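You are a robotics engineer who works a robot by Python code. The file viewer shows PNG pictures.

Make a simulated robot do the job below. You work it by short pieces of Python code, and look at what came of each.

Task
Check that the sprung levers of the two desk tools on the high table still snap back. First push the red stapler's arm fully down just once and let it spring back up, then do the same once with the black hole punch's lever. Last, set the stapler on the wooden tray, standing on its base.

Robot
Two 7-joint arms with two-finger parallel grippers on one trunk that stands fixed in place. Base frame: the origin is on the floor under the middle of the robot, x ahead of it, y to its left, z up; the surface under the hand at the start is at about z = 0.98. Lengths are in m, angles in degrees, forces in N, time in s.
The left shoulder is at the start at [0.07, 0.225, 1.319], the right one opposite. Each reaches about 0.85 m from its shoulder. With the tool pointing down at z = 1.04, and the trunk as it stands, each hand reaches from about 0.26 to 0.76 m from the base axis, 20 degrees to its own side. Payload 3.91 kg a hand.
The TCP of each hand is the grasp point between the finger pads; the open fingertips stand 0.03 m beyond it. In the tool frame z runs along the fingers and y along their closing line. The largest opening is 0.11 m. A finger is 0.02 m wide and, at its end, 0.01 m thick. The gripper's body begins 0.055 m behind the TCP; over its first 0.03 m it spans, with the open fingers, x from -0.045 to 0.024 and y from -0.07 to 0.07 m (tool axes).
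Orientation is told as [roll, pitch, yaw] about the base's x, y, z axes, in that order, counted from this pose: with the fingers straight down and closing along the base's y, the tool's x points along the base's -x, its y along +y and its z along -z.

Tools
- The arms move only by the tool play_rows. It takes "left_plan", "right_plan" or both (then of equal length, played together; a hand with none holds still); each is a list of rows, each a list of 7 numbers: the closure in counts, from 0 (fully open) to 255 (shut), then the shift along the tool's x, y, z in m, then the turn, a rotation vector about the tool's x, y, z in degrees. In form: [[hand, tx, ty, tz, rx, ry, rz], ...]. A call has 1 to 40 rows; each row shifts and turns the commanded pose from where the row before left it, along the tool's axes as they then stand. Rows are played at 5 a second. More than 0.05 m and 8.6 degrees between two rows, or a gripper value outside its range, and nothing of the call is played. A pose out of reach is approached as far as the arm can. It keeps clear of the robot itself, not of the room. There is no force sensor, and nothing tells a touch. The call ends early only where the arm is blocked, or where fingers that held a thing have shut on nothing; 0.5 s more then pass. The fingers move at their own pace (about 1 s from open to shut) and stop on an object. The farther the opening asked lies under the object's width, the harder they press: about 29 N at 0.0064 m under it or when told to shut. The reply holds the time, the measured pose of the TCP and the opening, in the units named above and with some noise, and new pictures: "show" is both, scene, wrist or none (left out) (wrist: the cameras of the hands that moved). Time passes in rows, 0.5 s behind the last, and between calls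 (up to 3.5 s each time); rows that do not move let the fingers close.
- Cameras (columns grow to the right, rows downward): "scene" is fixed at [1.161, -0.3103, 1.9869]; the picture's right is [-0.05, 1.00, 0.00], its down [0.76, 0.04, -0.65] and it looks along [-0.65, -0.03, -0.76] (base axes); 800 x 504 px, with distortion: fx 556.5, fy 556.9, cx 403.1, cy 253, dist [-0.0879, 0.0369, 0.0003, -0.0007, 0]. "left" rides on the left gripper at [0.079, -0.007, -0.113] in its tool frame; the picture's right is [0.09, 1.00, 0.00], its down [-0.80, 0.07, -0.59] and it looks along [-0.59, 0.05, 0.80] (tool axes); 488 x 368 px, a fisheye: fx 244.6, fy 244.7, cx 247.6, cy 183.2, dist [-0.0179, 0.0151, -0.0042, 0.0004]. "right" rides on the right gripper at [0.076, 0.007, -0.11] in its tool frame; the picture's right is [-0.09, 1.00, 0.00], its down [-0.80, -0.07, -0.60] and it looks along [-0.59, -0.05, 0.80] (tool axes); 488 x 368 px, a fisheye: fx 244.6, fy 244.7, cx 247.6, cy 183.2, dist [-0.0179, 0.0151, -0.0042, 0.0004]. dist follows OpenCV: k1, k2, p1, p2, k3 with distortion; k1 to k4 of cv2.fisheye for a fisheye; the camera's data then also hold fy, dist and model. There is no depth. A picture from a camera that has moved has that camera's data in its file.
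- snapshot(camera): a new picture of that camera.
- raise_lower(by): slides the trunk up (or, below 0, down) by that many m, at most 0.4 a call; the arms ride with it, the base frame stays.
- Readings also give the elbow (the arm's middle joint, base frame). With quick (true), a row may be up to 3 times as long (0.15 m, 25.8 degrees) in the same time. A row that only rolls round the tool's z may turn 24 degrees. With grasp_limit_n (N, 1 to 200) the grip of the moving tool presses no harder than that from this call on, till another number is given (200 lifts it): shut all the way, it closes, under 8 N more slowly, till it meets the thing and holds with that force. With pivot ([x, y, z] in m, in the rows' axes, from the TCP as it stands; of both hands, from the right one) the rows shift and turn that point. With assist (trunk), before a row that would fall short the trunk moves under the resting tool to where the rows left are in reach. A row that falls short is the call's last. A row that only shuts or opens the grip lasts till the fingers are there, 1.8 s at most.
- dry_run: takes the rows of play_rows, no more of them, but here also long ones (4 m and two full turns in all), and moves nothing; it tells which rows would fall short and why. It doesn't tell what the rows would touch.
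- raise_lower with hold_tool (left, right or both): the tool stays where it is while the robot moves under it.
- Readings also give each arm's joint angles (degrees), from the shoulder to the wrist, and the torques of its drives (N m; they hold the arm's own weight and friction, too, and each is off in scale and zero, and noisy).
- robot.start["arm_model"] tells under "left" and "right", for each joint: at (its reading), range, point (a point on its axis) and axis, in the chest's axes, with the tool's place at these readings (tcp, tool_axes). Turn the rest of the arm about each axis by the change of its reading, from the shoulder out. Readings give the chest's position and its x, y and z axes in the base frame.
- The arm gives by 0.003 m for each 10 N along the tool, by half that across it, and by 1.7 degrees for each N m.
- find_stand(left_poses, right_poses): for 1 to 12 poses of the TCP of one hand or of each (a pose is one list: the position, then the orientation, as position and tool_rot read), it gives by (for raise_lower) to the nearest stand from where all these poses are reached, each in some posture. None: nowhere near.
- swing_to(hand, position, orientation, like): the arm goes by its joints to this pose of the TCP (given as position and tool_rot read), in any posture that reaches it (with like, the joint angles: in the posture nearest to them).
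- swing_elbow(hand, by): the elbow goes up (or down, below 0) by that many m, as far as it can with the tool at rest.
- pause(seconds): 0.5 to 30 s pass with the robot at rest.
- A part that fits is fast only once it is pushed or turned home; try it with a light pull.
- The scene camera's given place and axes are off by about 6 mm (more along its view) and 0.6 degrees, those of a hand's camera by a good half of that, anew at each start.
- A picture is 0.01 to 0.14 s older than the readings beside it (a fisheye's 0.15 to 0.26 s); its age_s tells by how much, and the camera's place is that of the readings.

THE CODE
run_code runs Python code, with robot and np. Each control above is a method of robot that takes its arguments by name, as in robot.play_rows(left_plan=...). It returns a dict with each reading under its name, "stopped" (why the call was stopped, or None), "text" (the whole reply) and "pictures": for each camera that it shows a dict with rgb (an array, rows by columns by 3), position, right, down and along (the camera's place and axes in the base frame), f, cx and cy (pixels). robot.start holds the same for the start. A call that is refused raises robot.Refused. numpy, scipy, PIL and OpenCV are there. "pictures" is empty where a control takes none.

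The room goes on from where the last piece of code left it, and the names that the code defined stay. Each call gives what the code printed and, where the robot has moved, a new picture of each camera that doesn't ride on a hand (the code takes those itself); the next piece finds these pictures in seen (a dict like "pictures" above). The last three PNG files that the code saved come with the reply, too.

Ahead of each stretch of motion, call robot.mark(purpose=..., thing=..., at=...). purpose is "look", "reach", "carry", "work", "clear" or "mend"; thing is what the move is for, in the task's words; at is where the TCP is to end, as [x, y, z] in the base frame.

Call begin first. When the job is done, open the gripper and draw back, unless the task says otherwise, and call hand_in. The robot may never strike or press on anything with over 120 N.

Request:
begin()

```text
The code runs in /workdir/runs/start0.
clock: 0.0
left_position: [0.4414, -0.0489, 1.3415]
left_tool_rot: [0.1, 0.1, 0.0]
left_opening: 0.1099
left_joint angles: [161.4, -6.3, -133.0, 85.2, -37.0, 74.4, -169.4]
left_joint torques: [10.17, 7.52, -0.05, -5.67, -0.1, -0.11, -0.02]
left_elbow: [0.1777, 0.1778, 1.5949]
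right_position: [0.314, -0.4254, 1.3283]
right_tool_rot: [0.1, 0.0, 0.0]
right_opening: 0.1102
right_joint angles: [18.4, 146.5, -5.2, 112.6, -83.8, 56.3, 103.4]
right_joint torques: [5.07, 7.97, 3.96, -6.16, 0.07, 0.02, -0.01]
right_elbow: [0.0114, -0.3923, 1.5592]
trunk travel left (down, up): [-0.814, 0.126]
chest position: [0.0023, -0.0029, 1.3181]
chest axes: [[1.0, 0.0002, -0.0026], [-0.0002, 1.0, 0.0019], [0.0026, -0.0019, 1.0]]
at 0 s; pictures: scene
```

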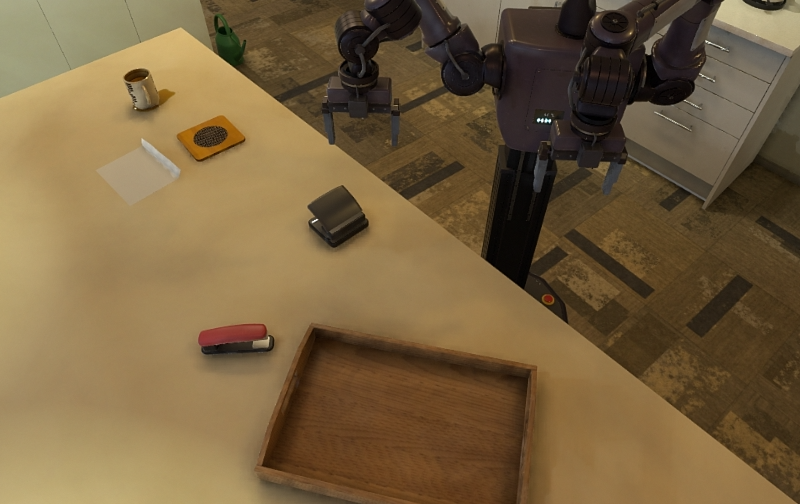

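```python
import cv2, json
from PIL import Image
print({k:(v if k not in('pictures','text') else None) for k,v in robot.start.items()})
P={}
for c in ['scene','left','right']:
    r=robot.snapshot(camera=c)
    P[c]=r['pictures'][c]
    print({k:v for k,v in P[c].items() if k!='rgb'})
def crop(p,box,s,name):
    im=Image.fromarray(p['rgb']).crop(box); im=im.resize((im.width*s,im.height*s),Image.LANCZOS); im.save(name); return im
crop(P['scene'],(170,160,410,380),5,'a.png')
crop(P['left'],(0,0,488,368),2,'l.png')
crop(P['right'],(0,0,488,368),2,'r.png')
```

```text
{'stopped': None, 'text': None, 'clock': 0.0, 'left_position': [0.4414, -0.0489, 1.3415], 'left_tool_rot': [0.1, 0.1, 0.0], 'left_opening': 0.1099, 'left_joint angles': [161.4, -6.3, -133.0, 85.2, -37.0, 74.4, -169.4], 'left_joint torques': [10.17, 7.52, -0.05, -5.67, -0.1, -0.11, -0.02], 'left_elbow': [0.1777, 0.1778, 1.5949], 'right_position': [0.314, -0.4254, 1.3283], 'right_tool_rot': [0.1, 0.0, 0.0], 'right_opening': 0.1102, 'right_joint angles': [18.4, 146.5, -5.2, 112.6, -83.8, 56.3, 103.4], 'right_joint torques': [5.07, 7.97, 3.96, -6.16, 0.07, 0.02, -0.01], 'right_elbow': [0.0114, -0.3923, 1.5592], 'trunk travel left (down, up)': [-0.814, 0.126], 'chest position': [0.0023, -0.0029, 1.3181], 'chest axes': [[1.0, 0.0002, -0.0026], [-0.0002, 1.0, 0.0019], [0.0026, -0.0019, 1.0]], 'pictures': None, 'arm_model': {'left': {'at': [161.43, -6.31, -133.02, 85.21, -37.03, 74.37, -169.41], 'range': [[-66.0, 170.0], [-23.0, 147.0], [-147.0, 147.0], [2.0, 144.0], [-84.0, 84.0], [-115.0, 115.0], [-172.0, 172.0]], 'point': [[0.0665, 0.1575, 0.0001], [0.0665, 0.2275, -0.0001], [0.0948, 0.2178, 0.0848], [0.1732, 0.1806, 0.2771], [0.3625, -0.0295, 0.2364], [0.4336, -0.0428, 0.2165], [0.4338, -0.0429, 0.1615]], 'axis':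 [[0.0, -1.0, 0.0019], [-0.9488, 0.0006, 0.3159], [-0.314, 0.108, -0.9432], [0.7174, 0.6778, -0.1612], [-0.261, 0.0469, -0.9642], [0.1836, 0.983, -0.0019], [-0.0041, 0.0027, 1.0]], 'slides': [False, False, False, False, False, False, False], 'tcp': [0.4344, -0.0433, 0.0265], 'tool_axes': [[-1.0, -0.0001, -0.0041], [-0.0001, 1.0, -0.0027], [0.0041, -0.0027, -1.0]]}, 'right': {'at': [18.38, 146.45, -5.18, 112.62, -83.84, 56.31, 103.37], 'range': [[-66.0, 170.0], [-23.0, 147.0], [-147.0, 147.0], [2.0, 144.0], [-84.0, 84.0], [-115.0, 115.0], [-172.0, 172.0]], 'point': [[0.0665, -0.1525, 0.0007], [0.0665, -0.2225, 0.0008], [0.0427, -0.2721, 0.072], [0.0063, -0.3893, 0.2436], [0.2904, -0.3593, 0.2444], [0.305, -0.4201, 0.203], [0.3052, -0.4203, 0.148]], 'axis': [[0.0, -1.0, 0.0019], [-0.9481, -0.0006, -0.3179], [-0.2649, -0.5511, 0.7913], [-0.0893, 0.8311, 0.549], [0.1248, -0.5375, 0.834], [0.9729, 0.2314, 0.0036], [0.0043, -0.0026, -1.0]], 'slides': [False, False, False, False, False, False, False], 'tcp': [0.3058, -0.4206, 0.013], 'tool_axes': [[-1.0, -0.0001, -0.0043], [-0.0001, 1.0, -0.0026], [0.0043, -0.0026, -1.0]]}}}
{'position': array([ 1.161 , -0.3103,  1.9869]), 'right': array([-0.0514,  0.9987,  0.    ]), 'down': array([ 0.7597,  0.0391, -0.6492]), 'along': array([-0.6483, -0.0333, -0.7607]), 'f': 556.5, 'cx': 403.1, 'cy': 253.0, 'fy': 556.9, 'dist': array([-0.0879,  0.0369,  0.0003, -0.0007,  0.    ]), 'model': 'radial', 'age_s': 0.023}
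{'position': array([ 0.3615, -0.0548,  1.4554]), 'right': array([-0.0876,  0.9962,  0.0021]), 'down': array([0.8026, 0.0693, 0.5925]), 'along': array([ 0.5901,  0.0536, -0.8055]), 'f': 244.6, 'cx': 247.6, 'cy': 183.2, 'fy': 244.7, 'dist': array([-0.0179,  0.0151, -0.0042,  0.0004]), 'model': 'fisheye', 'age_s': 0.185}
{'position': array([ 0.2366, -0.4197,  1.4372]), 'right': array([8.86e-02, 9.96e-01, 3.00e-04]), 'down': array([ 0.8018, -0.0715,  0.5933]), 'along': array([ 0.591 , -0.0524, -0.8049]), 'f': 244.6, 'cx': 247.6, 'cy': 183.2, 'fy': 244.7, 'dist': array([-0.0179,  0.0151, -0.0042,  0.0004]), 'model': 'fisheye', 'age_s': 0.202}
at 0 s; pictures: a.png, l.png, r.png
```

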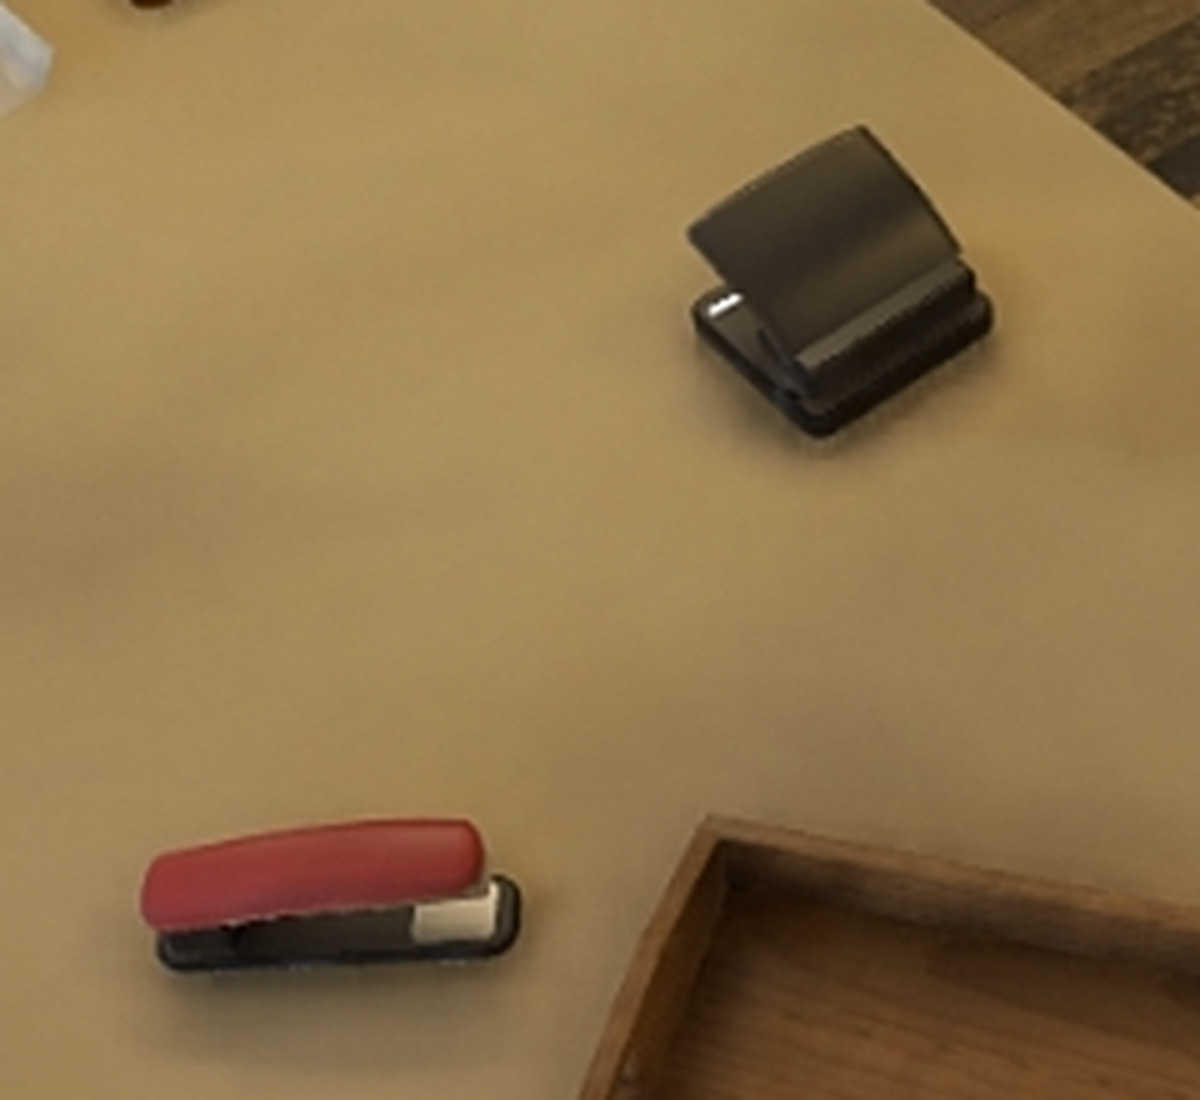

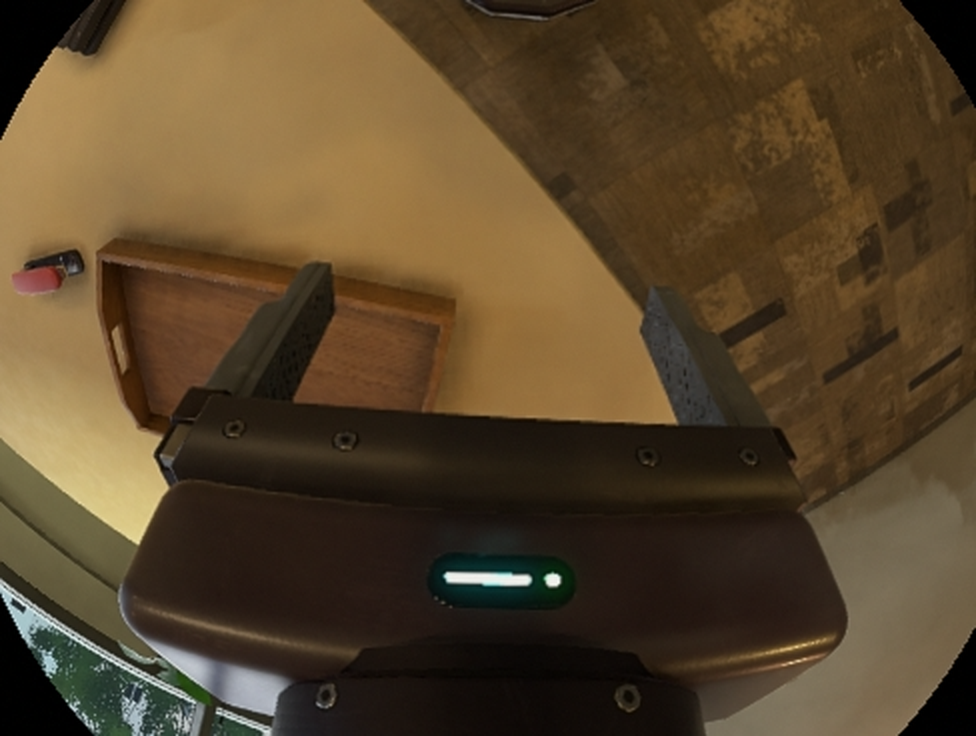

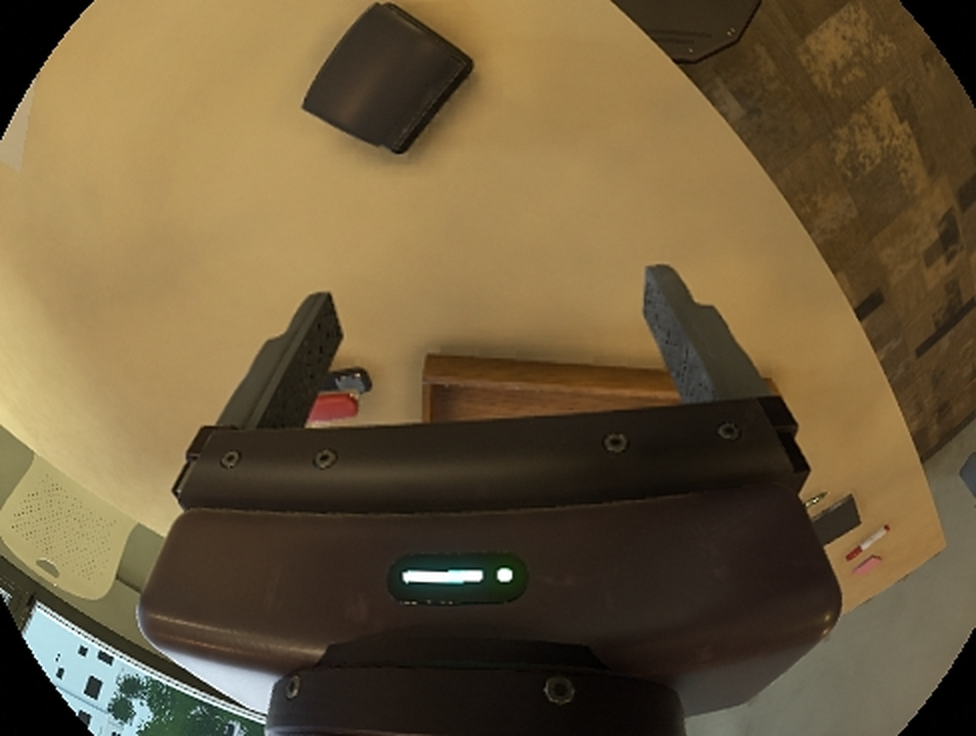

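```python
from scipy.spatial.transform import Rotation as Rot
from PIL import ImageDraw
def Kof(p): return np.array([[p['f'],0,p['cx']],[0,p['fy'],p['cy']],[0,0,1.]])
def Rof(p): return np.array([p['right'],p['down'],p['along']]).T
def ray(p,uv):
    pts=np.array(uv,float).reshape(-1,1,2)
    if p['model']=='fisheye': n=cv2.fisheye.undistortPoints(pts,Kof(p),np.array(p['dist']).reshape(4,1))
    else: n=cv2.undistortPoints(pts,Kof(p),np.array(p['dist']))
    d=Rof(p)@np.r_[n.ravel(),1]; return np.array(p['position']),d/np.linalg.norm(d)
def onz(p,uv,z):
    o,d=ray(p,uv); return o+d*(z-o[2])/d[2]
def proj(p,X):
    X=np.array(X,float).reshape(-1,3); c=(X-p['position'])@Rof(p)
    if p['model']=='fisheye':
        r=np.hypot(c[:,0],c[:,1]); th=np.arctan2(r,c[:,2]); k=p['dist']
        td=th*(1+k[0]*th**2+k[1]*th**4+k[2]*th**6+k[3]*th**8)
        return np.c_[p['f']*td*c[:,0]/r+p['cx'],p['fy']*td*c[:,1]/r+p['cy']]
    u,_=cv2.projectPoints(c.reshape(-1,1,3),np.zeros(3),np.zeros(3),Kof(p),np.array(p['dist'])); return u.reshape(-1,2)
def tri(obs):
    A=np.zeros((3,3));b=np.zeros(3);rs=[]
    for p,uv in obs:
        o,d=ray(p,uv);M=np.eye(3)-np.outer(d,d);A+=M;b+=M@o;rs.append((o,M))
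    X=np.linalg.solve(A,b); return X,[round(float(np.linalg.norm(M@(X-o))),4) for o,M in rs]
def avg(cam,n=6):
    ps=[robot.snapshot(camera=cam)['pictures'][cam] for _ in range(n)]
    p=dict(ps[-1]); p['rgb']=np.mean([q['rgb'] for q in ps],0).astype(np.uint8)
    for k in('position','right','down','along'): p[k]=np.mean([q[k] for q in ps],0)
    return p
def zoom(p,box,s,name,gamma=1.0,step=10,pts=None):
    a=(255*(p['rgb']/255.)**gamma).astype(np.uint8)
    im=Image.fromarray(a).crop(box); im=im.resize((im.width*s,im.height*s),Image.BICUBIC); d=ImageDraw.Draw(im)
    for u in range((box[0]//step+1)*step,box[2],step):
        x=(u-box[0]+.5)*s; d.line([x,0,x,8],fill='cyan'); d.text((x+2,8),str(u),fill='cyan')
        for v in range((box[1]//step+1)*step,box[3],step):
            y=(v-box[1]+.5)*s; d.ellipse([x-1,y-1,x+1,y+1],fill='cyan')
    for v in range((box[1]//step+1)*step,box[3],step):
        y=(v-box[1]+.5)*s; d.line([0,y,8,y],fill='cyan'); d.text((10,y-5),str(v),fill='cyan')
    if pts is not None:
        for u,v in proj(p,pts):
            x=(u-box[0]+.5)*s;y=(v-box[1]+.5)*s; d.ellipse([x-3,y-3,x+3,y+3],outline='lime')
    im.save(name)
S0=avg('scene');L0=avg('left');R0=avg('right')
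np.set_printoptions(precision=4,suppress=True)
zoom(S0,(185,305,290,375),11,'a.png',0.7)
zoom(S0,(295,175,385,260),11,'b.png',0.55)
zoom(R0,(135,0,250,90),10,'c.png',0.55)
```

```text
at 0 s; pictures: a.png, b.png, c.png
```

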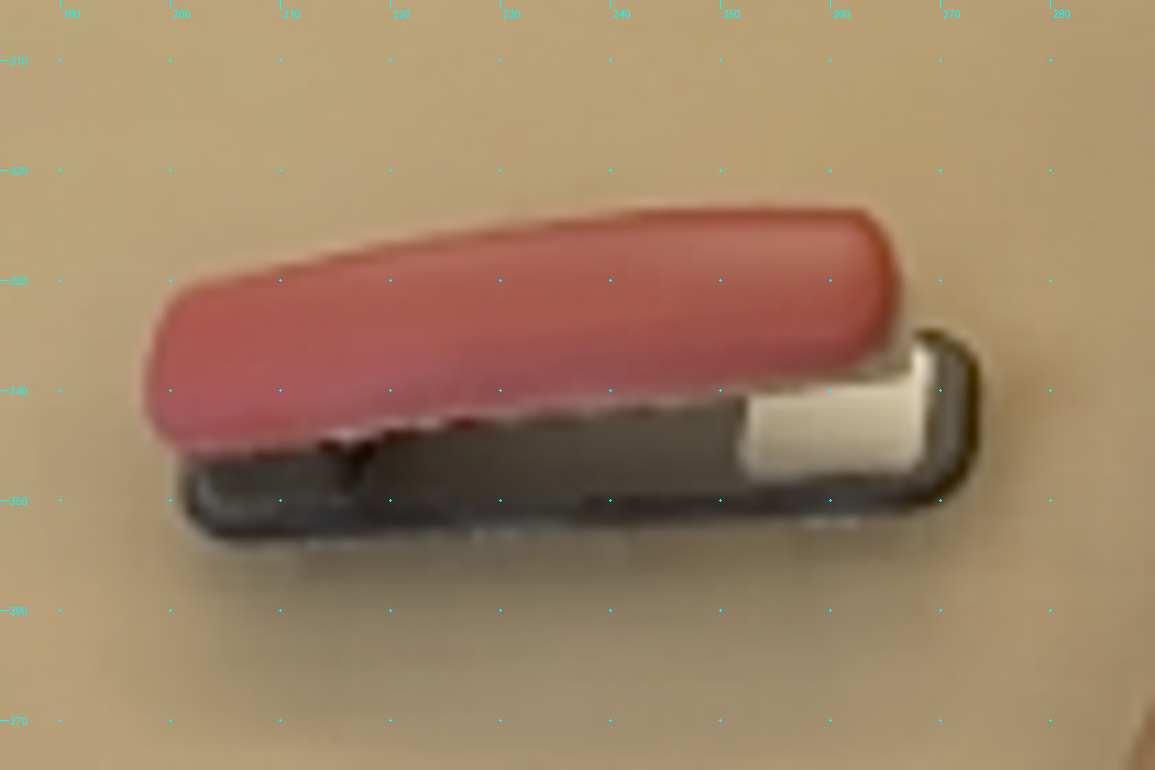

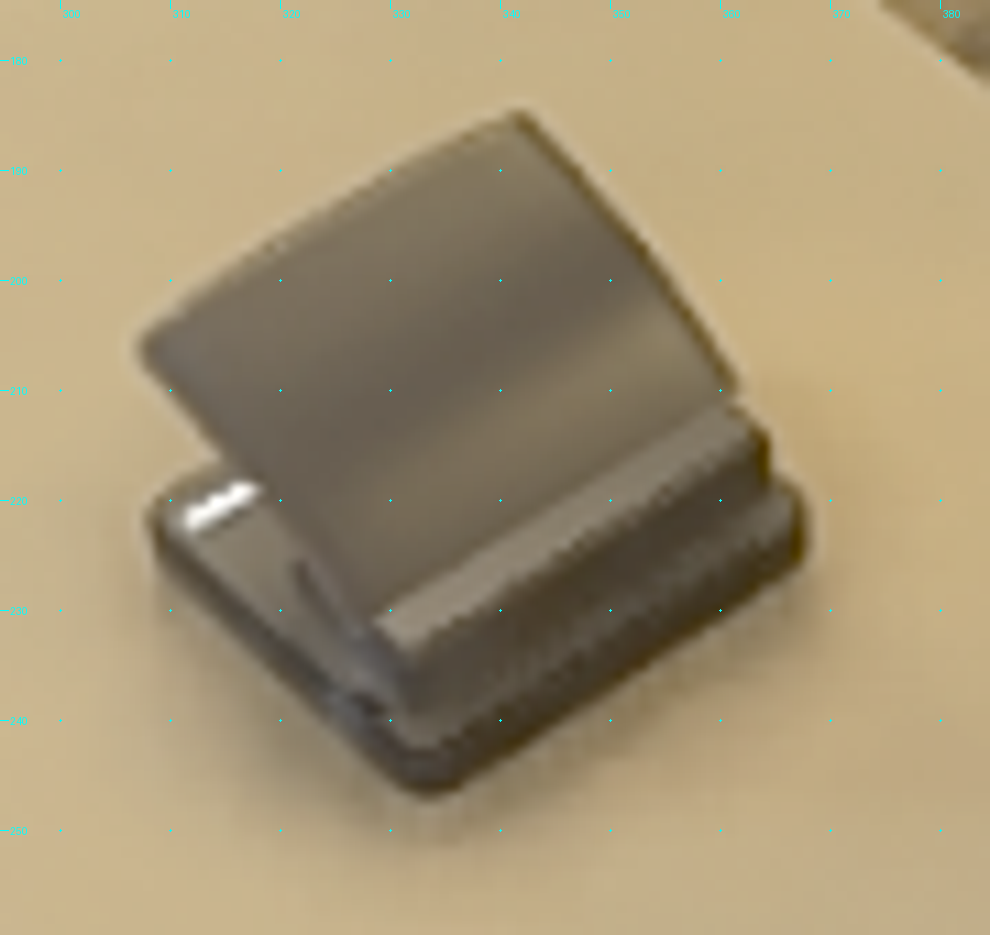

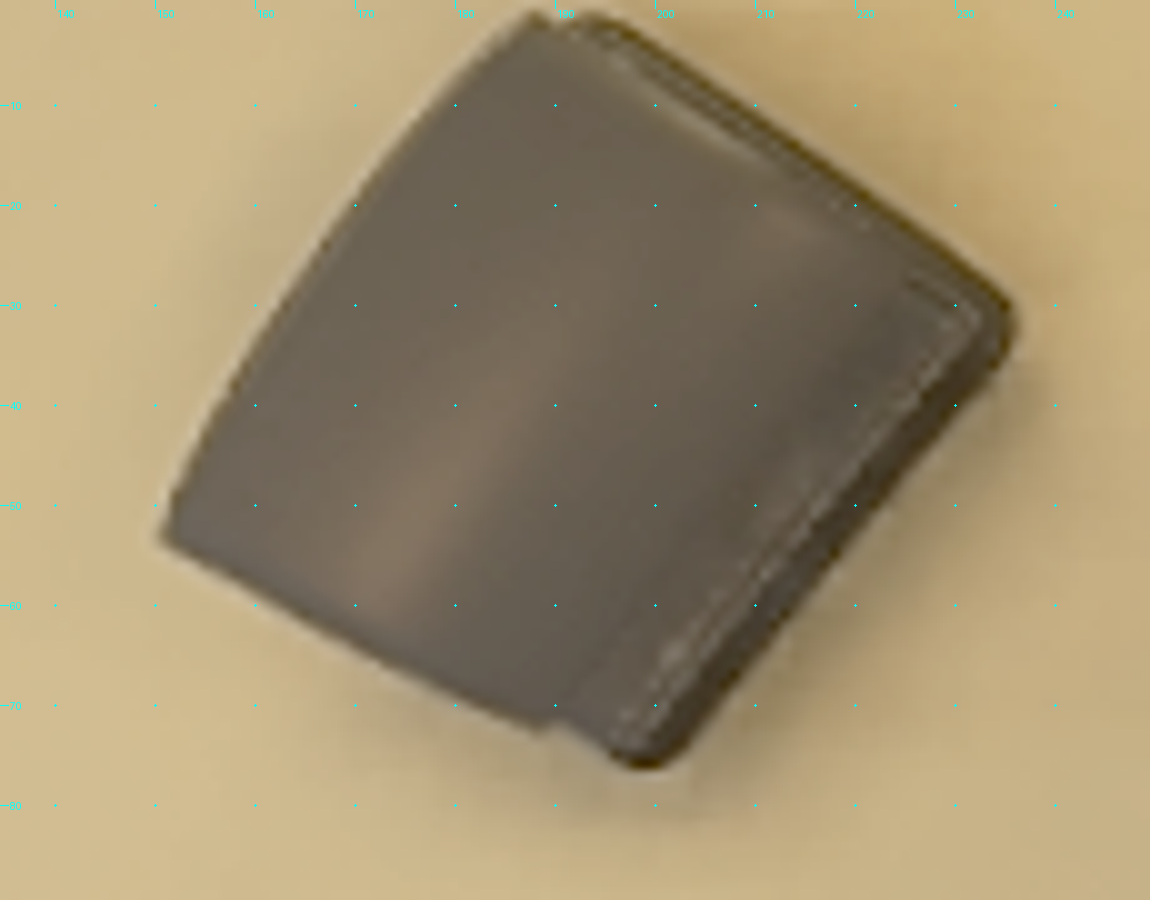

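```python
print('lever A',tri([(S0,(307.3,206)),(R0,(150.5,53.3))]))
print('lever B',tri([(S0,(341.7,184.6)),(R0,(188,0.8))]))
print('base near',tri([(S0,(333.5,246.5)),(R0,(199,76))]))
print('base right',tri([(S0,(367.6,223)),(R0,(236,32))]))
for uv in [(203,353),(270,351),(273,343),(333.5,247),(367.5,225),(308.5,225)]: print(uv,onz(S0,uv,.98))
zoom(L0,(0,105,90,165),12,'a.png',0.7)
zoom(R0,(140,165,230,225),12,'b.png',0.7)
zoom(S0,(240,305,560,504),4,'c.png',0.7,step=20)
```

```text
lever A (array([ 0.2499, -0.5751,  1.0701]), [0.0065, 0.0065])
lever B (array([ 0.1835, -0.502 ,  1.0817]), [0.0056, 0.0056])
base near (array([ 0.312 , -0.5152,  1.0039]), [0.0023, 0.0023])
base right (array([ 0.241 , -0.4411,  1.0137]), [0.0022, 0.0022])
(203, 353) [ 0.5979 -0.757   0.98  ]
(270, 351) [ 0.5846 -0.6172  0.98  ]
(273, 343) [ 0.5651 -0.6147  0.98  ]
(333.5, 247) [ 0.2925 -0.5224  0.98  ]
(367.5, 225) [ 0.2161 -0.4475  0.98  ]
(308.5, 225) [ 0.2234 -0.5945  0.98  ]
at 0 s; pictures: a.png, b.png, c.png
```

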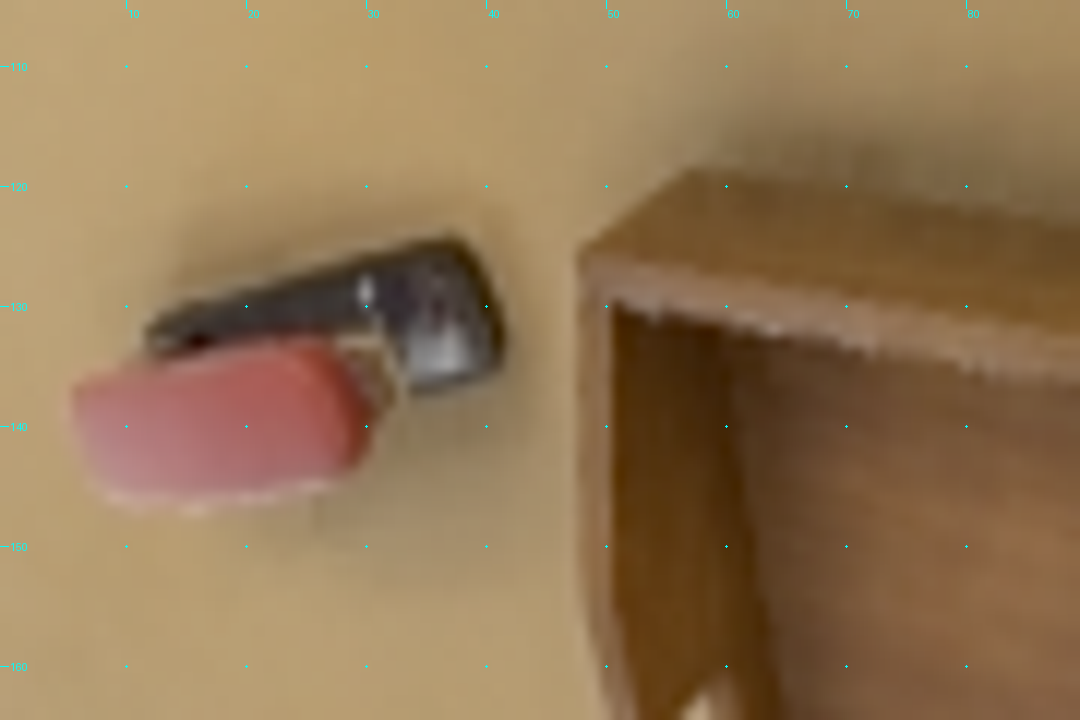

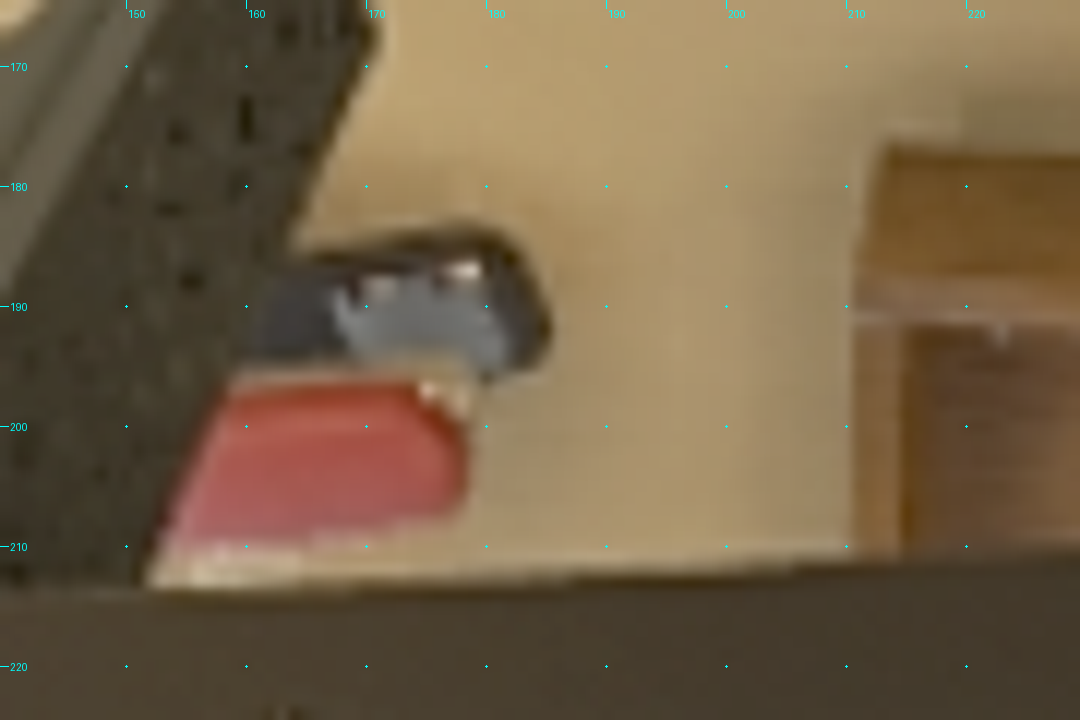

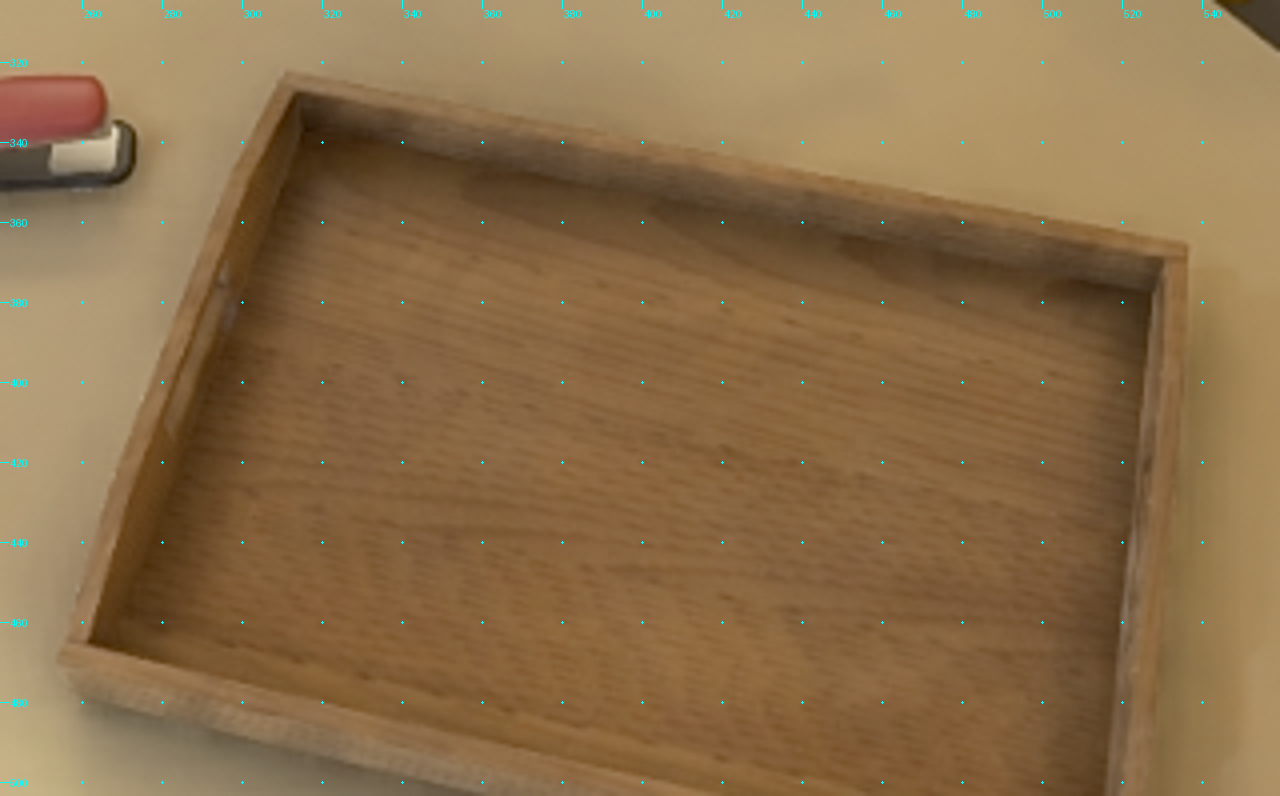

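```python
print('tray corner',tri([(S0,(311,322.5)),(R0,(210.8,187.8)),(L0,(47.7,125.5))]))
print('tray corner RL',tri([(R0,(210.8,187.8)),(L0,(47.7,125.5))]))
print('tray bottom RL',tri([(R0,(213,176.5)),(L0,(57,118.5))]))
print('stapler base tip',tri([(S0,(273,341)),(R0,(184.5,189.5)),(L0,(40,130))]))
print('stapler red tip',tri([(S0,(264,329)),(R0,(177,204)),(L0,(27,139))]))
zoom(S0,(310,70,420,160),10,'a.png',0.6)
zoom(S0,(520,120,640,210),10,'b.png',0.6)
zoom(L0,(30,105,250,230),5,'c.png',0.7)
```

```text
tray corner (array([ 0.5449, -0.5263,  1.0248]), [0.0074, 0.0003, 0.0073])
tray corner RL (array([ 0.552 , -0.5287,  1.0147]), [0.0001, 0.0001])
tray bottom RL (array([ 0.5508, -0.5284,  0.9737]), [0.0003, 0.0003])
stapler base tip (array([ 0.5725, -0.6037,  0.9882]), [0.0103, 0.0032, 0.0077])
stapler red tip (array([ 0.5747, -0.6128,  1.0371]), [0.0101, 0.0038, 0.0068])
at 0 s; pictures: a.png, b.png, c.png
```

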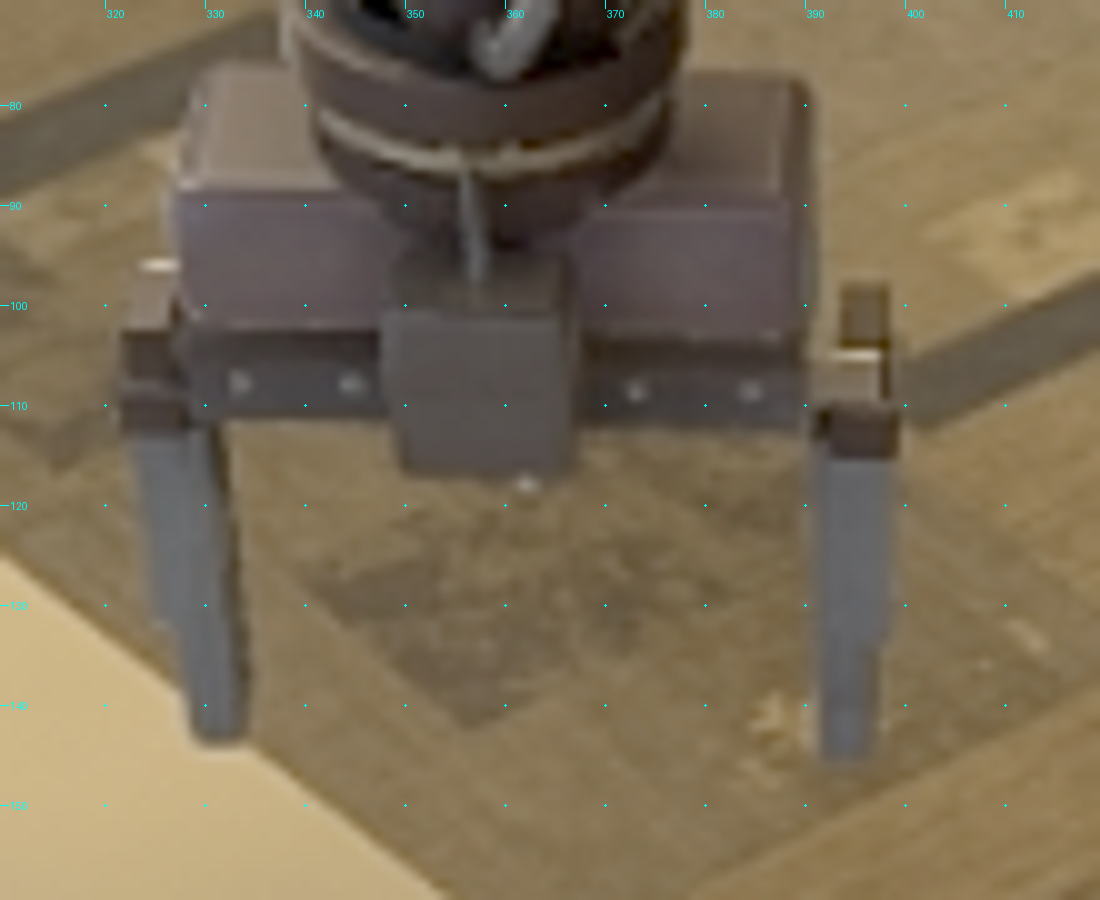

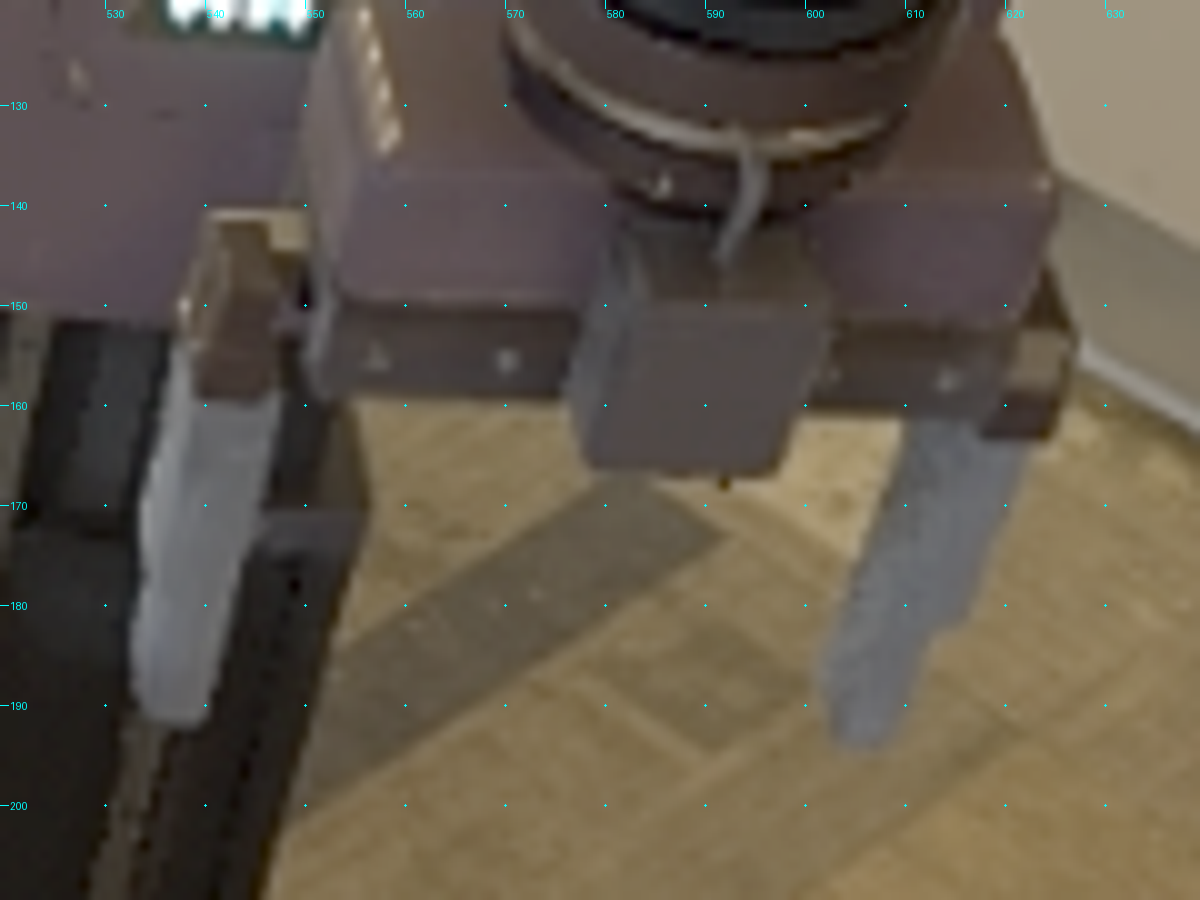

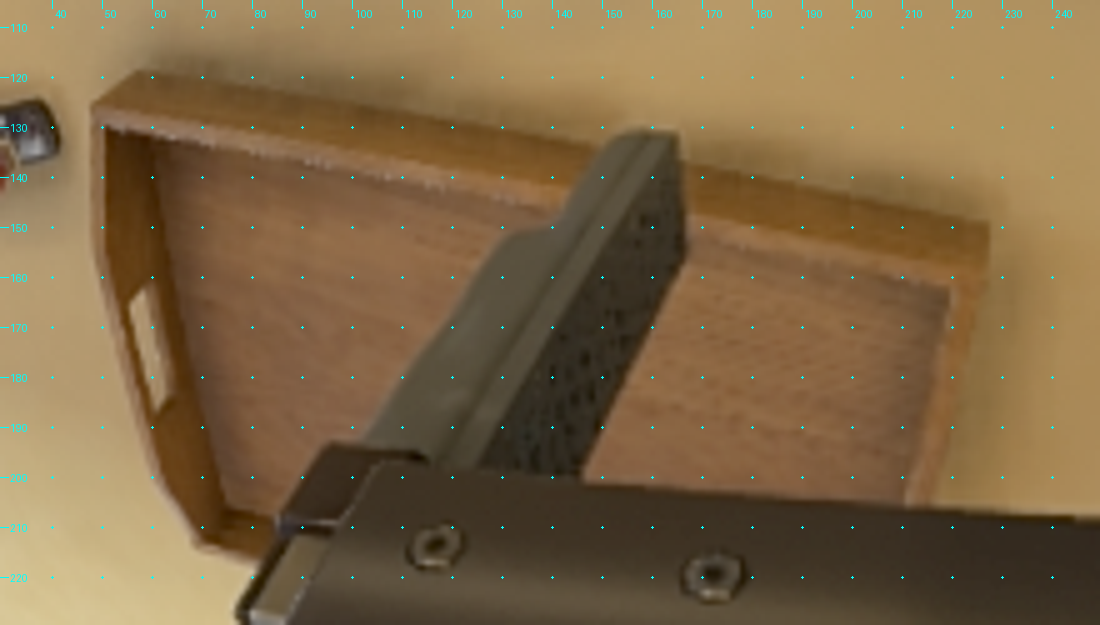

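```python
from scipy.optimize import least_squares
S0['id']='s';L0['id']='l';R0['id']='r'
CAL={'s':np.zeros(6),'l':np.zeros(6),'r':np.zeros(6)}
def corr(p,d=None):
    d=CAL[p['id']] if d is None else d
    q=dict(p);R=Rof(p);U,_,V=np.linalg.svd(R);R=U@V
    q['position']=np.array(p['position'])+R@d[:3];R=R@Rot.from_rotvec(d[3:]).as_matrix()
    q['right'],q['down'],q['along']=R.T; return q
rp=np.array([0.314,-0.4254,1.3283]);lp=np.array([0.4414,-0.0489,1.3415])
known=[(S0,(331.3,144),rp+[.008,-.06,-.03]),(S0,(394,145.6),rp+[.008,.06,-.03]),(S0,(537,192),lp+[.008,-.06,-.03]),(S0,(606,194.4),lp+[.008,.06,-.03])]
for p,uv,X in known: print(uv,proj(p,X))
ties={'trayA':[(S0,(311,322.5)),(R0,(210.8,187.8)),(L0,(47.7,125.5))],
'trayAin':[(S0,(313.2,327.5)),(R0,(214.5,191.5)),(L0,(50.5,129.7))],
'trayAb':[(R0,(213,176.5)),(L0,(57,118.5))],
'trayB':[(S0,(536.5,365.5)),(L0,(226.5,158.5))],
'trayBin':[(S0,(530,369)),(L0,(219.5,162.3))],
'trayC':[(S0,(254,469.5)),(L0,(68.5,214))],
'trayAfloor':[(S0,(315,337)),(L0,(60,132))],
'levA':[(S0,(307.3,206)),(R0,(150.5,53.3))],
'levB':[(S0,(341.7,184.6)),(R0,(188,0.8))]}
del ties['trayAfloor']
def BA():
    names=list(ties); X0=np.concatenate([tri([(corr(p),uv) for p,uv in ties[n]])[0] for n in names])
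    def res(x):
        D={'s':x[:6],'l':x[6:12],'r':x[12:18]};r=[]
        for k,s in(('s',1),('l',.55),('r',.55)): r+=list(D[k]/(s*np.array([.004,.004,.006,.007,.007,.007])))
        for p,uv,X in known: r+=list((proj(corr(p,D[p['id']]),X)[0]-uv)/.8)
        for i,n in enumerate(names):
            for p,uv in ties[n]: r+=list((proj(corr(p,D[p['id']]),x[18+3*i:21+3*i])[0]-uv)/.6)
        return np.array(r)
    o=least_squares(res,np.r_[CAL['s'],CAL['l'],CAL['r'],X0],x_scale=.01)
    x=o.x;CAL.update(s=x[:6],l=x[6:12],r=x[12:18]);print(CAL,o.cost,np.abs(o.fun).max())
    sd=np.sqrt(np.diag(np.linalg.inv(o.jac.T@o.jac)))
    out={n:x[18+3*i:21+3*i] for i,n in enumerate(names)}
    for i,n in enumerate(names):print(n,out[n],sd[18+3*i:21+3*i])
    return out
PT=BA()
def T(*obs): return tri([(corr(p),uv) for p,uv in obs])
print('stapler base tip',T((S0,(273,341)),(R0,(184.5,189.5)),(L0,(40,130))))
print('stapler red tip',T((S0,(264,329)),(R0,(177,204)),(L0,(27,139))))
print('base near',T((S0,(333.5,246.5)),(R0,(199,76))))
print('base right',T((S0,(367.6,223)),(R0,(236,32))))
for uv in [(203,353),(270,351),(273,343),(333.5,247),(367.5,225),(308.5,225)]: print(uv,onz(corr(S0),uv,.98))
```

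```text
(331.3, 144) [[335.0706 151.1393]]
(394, 145.6) [[396.9118 153.0658]]
(537, 192) [[538.8099 199.1508]]
(606, 194.4) [[606.7631 201.9572]]
{'s': array([ 0.0008,  0.0024,  0.0083, -0.0093,  0.0037,  0.0031]), 'l': array([ 0.0014,  0.0003, -0.0033, -0.0007, -0.0014,  0.002 ]), 'r': array([-0.0001,  0.0002, -0.0005,  0.0005,  0.0019, -0.0025])} 5.504968149398056 1.3760031071606964
trayA [ 0.5484 -0.526   1.0196] [0.0019 0.0018 0.0028]
trayAin [ 0.5599 -0.5198  1.0192] [0.0018 0.0018 0.0028]
trayAb [ 0.5478 -0.5264  0.9781] [0.0029 0.0026 0.0045]
trayB [ 0.6241 -0.0742  1.0155] [0.0018 0.0016 0.003 ]
trayBin [ 0.6334 -0.0883  1.0177] [0.0018 0.0016 0.003 ]
trayC [ 0.8509 -0.5799  1.0169] [0.0021 0.0024 0.0037]
levA [ 0.2511 -0.5751  1.0539] [0.0027 0.0021 0.0038]
levB [ 0.18   -0.5018  1.0587] [0.0035 0.0018 0.0046]
stapler base tip (array([ 0.5757, -0.6033,  0.9835]), [0.0025, 0.0019, 0.0006])
stapler red tip (array([ 0.5777, -0.6121,  1.0331]), [0.0023, 0.0024, 0.0006])
base near (array([ 0.3149, -0.5142,  0.9869]), [0.0022, 0.0022])
base right (array([ 0.2406, -0.4389,  0.9914]), [0.0011, 0.0011])
(203, 353) [ 0.609  -0.7466  0.98  ]
(270, 351) [ 0.5965 -0.6085  0.98  ]
(273, 343) [ 0.5774 -0.606   0.98  ]
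(333.5, 247) [ 0.311  -0.5132  0.98  ]
(367.5, 225) [ 0.2366 -0.439   0.98  ]
(308.5, 225) [ 0.2433 -0.5836  0.98  ]
at 0 s; pictures: none, as the robot has not moved
```

```python
R00=np.diag([-1.,1,-1])
def RM(rpy): return Rot.from_euler('xyz',rpy,degrees=True).as_matrix()@R00
def RPY(R): return Rot.from_matrix(R@R00.T).as_euler('xyz',degrees=True)
AM=robot.start['arm_model']['right']
def fk(q,chest=None,axes=None,full=False):
    chest=np.array(robot.start['chest position'] if chest is None else chest); C=np.array(robot.start['chest axes'] if axes is None else axes).T
    R=np.eye(3);t=np.zeros(3);pts=[];ax=[]
    for i in range(7):
        a=np.array(AM['axis'][i]);a=a/np.linalg.norm(a);p=np.array(AM['point'][i])
        pts.append(chest+C@(R@p+t));ax.append(C@R@a)
        Ri=Rot.from_rotvec(a*np.radians(q[i]-AM['at'][i])).as_matrix()
        t=t+R@(p-Ri@p);R=R@Ri
    X=chest+C@(R@np.array(AM['tcp'])+t);Rt=C@R@np.array(AM['tool_axes']).T
    return (X,Rt,np.array(pts),np.array(ax)) if full else (X,Rt)
q0=np.array(AM['at']);print(fk(q0))
rng=np.array(AM['range'])
def ik(X,R,qi,dz=0):
    ch=np.array(robot.start['chest position'])+[0,0,dz]
    def f(q):
        x,r=fk(q,ch);return np.r_[(x-X)*1000,Rot.from_matrix(r@R.T).as_rotvec()*300,(q-qi)*.005]
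    o=least_squares(f,np.clip(qi,rng[:,0]+.01,rng[:,1]-.01),bounds=(rng[:,0],rng[:,1]));return o.x,np.linalg.norm(o.fun[:6])
for name,pose in [('press y0',[.58,-.625,1.045,0,0,0]),('press y-85',[.58,-.625,1.045,0,0,-85]),('press y-45',[.58,-.625,1.045,0,0,-45]),('press y95',[.58,-.625,1.045,0,0,95]),('grasp -85',[.586,-.68,1.012,0,0,-85]),('grasp 95',[.586,-.68,1.012,0,0,95]),('punch',[.225,-.53,1.04,0,0,-45]),('place',[.66,-.36,1.02,0,0,-85])]:
    print(name,robot.find_stand(right_poses=[pose])['text'])
    for dz in(0,-.1): print('  ',dz,ik(np.array(pose[:3]),RM(pose[3:]),q0,dz))
```

```text
(array([ 0.3082, -0.4235,  1.3295]), array([[-1.    , -0.0003,  0.0017],
       [-0.0003,  1.    , -0.0007],
       [-0.0017, -0.0007, -1.    ]]))
press y0 by: None
   0 (array([-66.    , 143.352 , -11.8026,  47.1916,  -4.6234,  59.0609,
       137.7677]), np.float64(29.241488936875857))
   -0.1 (array([-66.    , 144.3697, -14.7994,  32.5558,   1.1915,  76.3957,
       142.9724]), np.float64(3.5125408322668585))
press y-85 by: None
   0 (array([-66.    , 130.9729,  26.7797,  45.089 , -60.7474,  40.0916,
       172.    ]), np.float64(60.236778359569314))
   -0.1 (array([-66.    , 142.7164,  10.8583,  30.6888, -62.4283,  62.4198,
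       172.    ]), np.float64(32.810444760400266))
press y-45 by: None
   0 (array([-66.    , 141.7712,  -5.2941,  46.6902, -17.2222,  58.1032,
       172.    ]), np.float64(30.60065352282216))
   -0.1 (array([-66.    , 144.964 ,  -9.7093,  32.7199, -17.4515,  75.5207,
       172.    ]), np.float64(6.210598765312354))
press y95 by: None
   0 (array([-66.    , 143.3579, -11.802 ,  47.1923,  -4.6187,  59.0588,
        42.7765]), np.float64(29.272365919873156))
   -0.1 (array([-66.    , 144.3744, -14.8061,  32.5571,   1.2258,  76.3922,
        48.0078]), np.float64(3.544274528857934))
grasp -85 by: None
   0 (array([ 72.1509,  39.9332,  11.6817,   6.9988,   0.0392, -80.254 ,
        43.6341]), np.float64(31.5206670267383))
   -0.1 (array([-66.    , 136.6535,  13.4166,  32.9313, -56.4965,  55.5971,
       172.    ]), np.float64(64.86876590331494))
grasp 95 by: None
   0 (array([-66.    , 138.7712, -10.976 ,  47.9919,  -6.2526,  53.4046,
        37.3383]), np.float64(70.2164395465752))
   -0.1 (array([-66.    , 140.7355, -15.1763,  35.034 ,  -0.0382,  69.3247,
        43.313 ]), np.float64(40.6489360310935))
punch by: 0.0
   0 (array([ 26.3925, 128.6259, -61.7673, 120.9144, -48.6661,  15.727 ,
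       143.1759]), np.float64(0.0008009463197205949))
   -0.1 (array([ 34.6985, 137.0692, -51.3979, 121.8063, -64.0112,  27.9137,
       139.9264]), np.float64(0.0006480214533780819))
place by: -0.1
   0 (array([-66.    , 147.    ,  40.8864,  49.9114, -76.0005,  41.1448,
       172.    ]), np.float64(149.52352957954776))
   -0.1 (array([-66.    , 147.    ,  51.2009,  44.409 , -84.    ,  35.1148,
       172.    ]), np.float64(92.93278899331635))
at 0 s; pictures: scene
```

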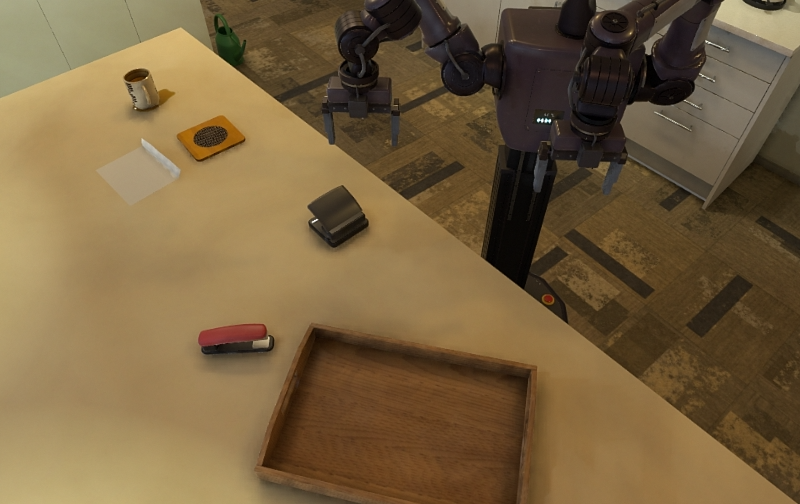

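```python
from scipy.spatial.transform import Slerp
def RT(yaw,t): return RM([0,-t,yaw])   # t>0: fingers lean toward heading yaw; t<0: toward tool +x
print(RT(95,-25))
CMD={'X':np.array(robot.start['right_position']),'R':RM(robot.start['right_tool_rot']),'g':0}
def rows_for(poses,st=None):
    st=st or CMD; X,R=st['X'],st['R'];rows=[]
    for X2,R2,g in poses:
        rows.append([float(g)]+list(map(float,R.T@(X2-X)))+list(map(float,Rot.from_matrix(R.T@R2).as_rotvec(degrees=True))));X,R=X2,R2
    return rows
def seg(a,X2,R2,g=None,v=.04,w=7.5,n=None,ease=False):
    X,R,g0=a;X2=np.array(X2,float);g=g0 if g is None else g
    ang=np.degrees(Rot.from_matrix(R.T@R2).magnitude());k=1.3 if ease else 1
    n=n or max(1,int(np.ceil(k*max(np.linalg.norm(X2-X)/v,ang/w))))
    sl=Slerp([0,1],Rot.from_matrix([R,R2]));out=[]
    for i in range(1,n+1):
        s=i/n
        if ease: s=min(1,.4*s+.6*(3*s*s-2*s**3))
        out.append((X+(X2-X)*s,sl(s).as_matrix(),g))
    return out
def cur(): return (CMD['X'],CMD['R'],CMD['g'])
def dry(poses): return robot.dry_run(right_plan=rows_for(poses))['text']
for t in(20,25,30,35):
    R=RT(95,-t)
    tip=np.array([.58,-.622,1.01]);X=tip-.03*R[:,2]
    print(t,'press',dry([(X+[0,0,.08],R,255),(X,R,255)]))
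    print(robot.find_stand(right_poses=[list(X+[0,0,.08])+list(RPY(R)),list(X)+list(RPY(R))])['text'])
    tip=np.array([.586,-.678,.987]);X=tip-.03*R[:,2]
    print(t,'grasp',dry([(X+[0,0,.08],R,255),(X,R,255)]))
    print(robot.find_stand(right_poses=[list(X+[0,0,.08])+list(RPY(R)),list(X)+list(RPY(R))])['text'])
    for dz in(0,-.1,-.15): print('  ',dz,ik(X,R,np.array([-40,130,-10,50,0,50,40.]),dz))
for uv in[(182,27),(485,258),(778,504)]:print(onz(corr(S0),uv,.978))
```

```text
[[ 0.079  -0.9962  0.0368]
 [-0.9029 -0.0872 -0.421 ]
 [ 0.4226  0.     -0.9063]]
20 press right hand would fall short: row 2 (row 2: joint 1, 2 at its end (1 is at the shoulder); short by 0.01 m and 0.0 degrees; another posture of the arm reaches the last pose; with assist the robot looks for a place from which the rows are in reach)
by: 0.0
20 grasp right hand would fall short: row 1, 2 (row 1: joint 1, 2 at its end (1 is at the shoulder); short by 0.019 m and 4.0 degrees; another posture of the arm reaches the last pose; with assist the robot looks for a place from which the rows are in reach)
by: None
   0 (array([-66.    , 146.0116, -11.1706,  54.8274, -19.6293,  36.3668,
        34.2044]), np.float64(42.77452415133645))
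   -0.1 (array([-66.    , 147.    ,  -8.0822,  40.6004, -32.1458,  50.4846,
        22.2435]), np.float64(11.494160535087724))
   -0.15 (array([-66.    , 147.    ,  -2.7233,  32.3648, -46.3225,  54.1424,
         8.3445]), np.float64(10.907881136891499))
25 press right hand would fall short: row 2 (row 2: joint 1, 2 at its end (1 is at the shoulder); short by 0.01 m and 0.0 degrees; another posture of the arm reaches the last pose; with assist the robot looks for a place from which the rows are in reach)
by: 0.0
25 grasp right hand would fall short: row 1, 2 (row 1: joint 1, 2 at its end (1 is at the shoulder); short by 0.014 m and 3.0 degrees; another posture of the arm reaches the last pose; with assist the robot looks for a place from which the rows are in reach)
by: -0.1
   0 (array([-66.    , 147.    ,  -9.5954,  56.8419, -24.2017,  30.9295,
        32.8983]), np.float64(40.25267854507331))
   -0.1 (array([-66.    , 147.    ,  -2.15  ,  42.0076, -41.7331,  42.0632,
        16.1576]), np.float64(8.87913296019774))
   -0.15 (array([-66.    , 147.    ,   4.2512,  33.3981, -55.0315,  43.9582,
         2.6125]), np.float64(7.321996368911446))
30 press right hand would fall short: row 2 (row 2: joint 1, 2 at its end (1 is at the shoulder); short by 0.01 m and 0.0 degrees; another posture of the arm reaches the last pose; with assist the robot looks for a place from which the rows are in reach)
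by: -0.1
30 grasp right hand would fall short: row 1, 2 (row 1: joint 1, 2 at its end (1 is at the shoulder); short by 0.011 m and 2.0 degrees; another posture of the arm reaches the last pose; with assist the robot looks for a place from which the rows are in reach)
by: -0.1
   0 (array([-66.    , 147.    ,  -6.4668,  58.6892, -29.8582,  24.6349,
        30.6199]), np.float64(39.44499367635391))
   -0.1 (array([-66.    , 147.    ,   2.1493,  43.8501, -47.4177,  33.8453,
        13.6334]), np.float64(6.2528819393513615))
   -0.15 (array([-66.    , 147.    ,   8.9746,  35.0347, -59.2805,  34.9352,
         0.9704]), np.float64(2.6671024118910505))
35 press right hand would fall short: row 2 (row 2: joint 1, 2 at its end (1 is at the shoulder); short by 0.016 m and 0.0 degrees; another posture of the arm reaches the last pose; with assist the robot looks for a place from which the rows are in reach)
by: -0.1
35 grasp right hand would fall short: row 1, 2 (row 1: joint 1, 2 at its end (1 is at the shoulder); short by 0.009 m and 2.0 degrees; another posture of the arm reaches the last pose; with assist the robot looks for a place from which the rows are in reach)
by: -0.1
   0 (array([-66.    , 147.    ,  -3.8277,  60.7187, -34.4828,  18.2054,
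        29.4102]), np.float64(40.37229177616916))
   -0.1 (array([-66.    , 147.    ,   5.3781,  46.1181, -51.1501,  25.8761,
        13.0553]), np.float64(4.325920014703607))
   -0.15 (array([-64.6117, 147.    ,  10.593 ,  39.523 , -60.2657,  26.8156,
         2.9832]), np.float64(0.0034896918584851953))
[-0.7285 -1.2139  0.978 ]
[ 0.3261 -0.1563  0.978 ]
[0.8643 0.3392 0.978 ]
at 0 s; pictures: scene
```

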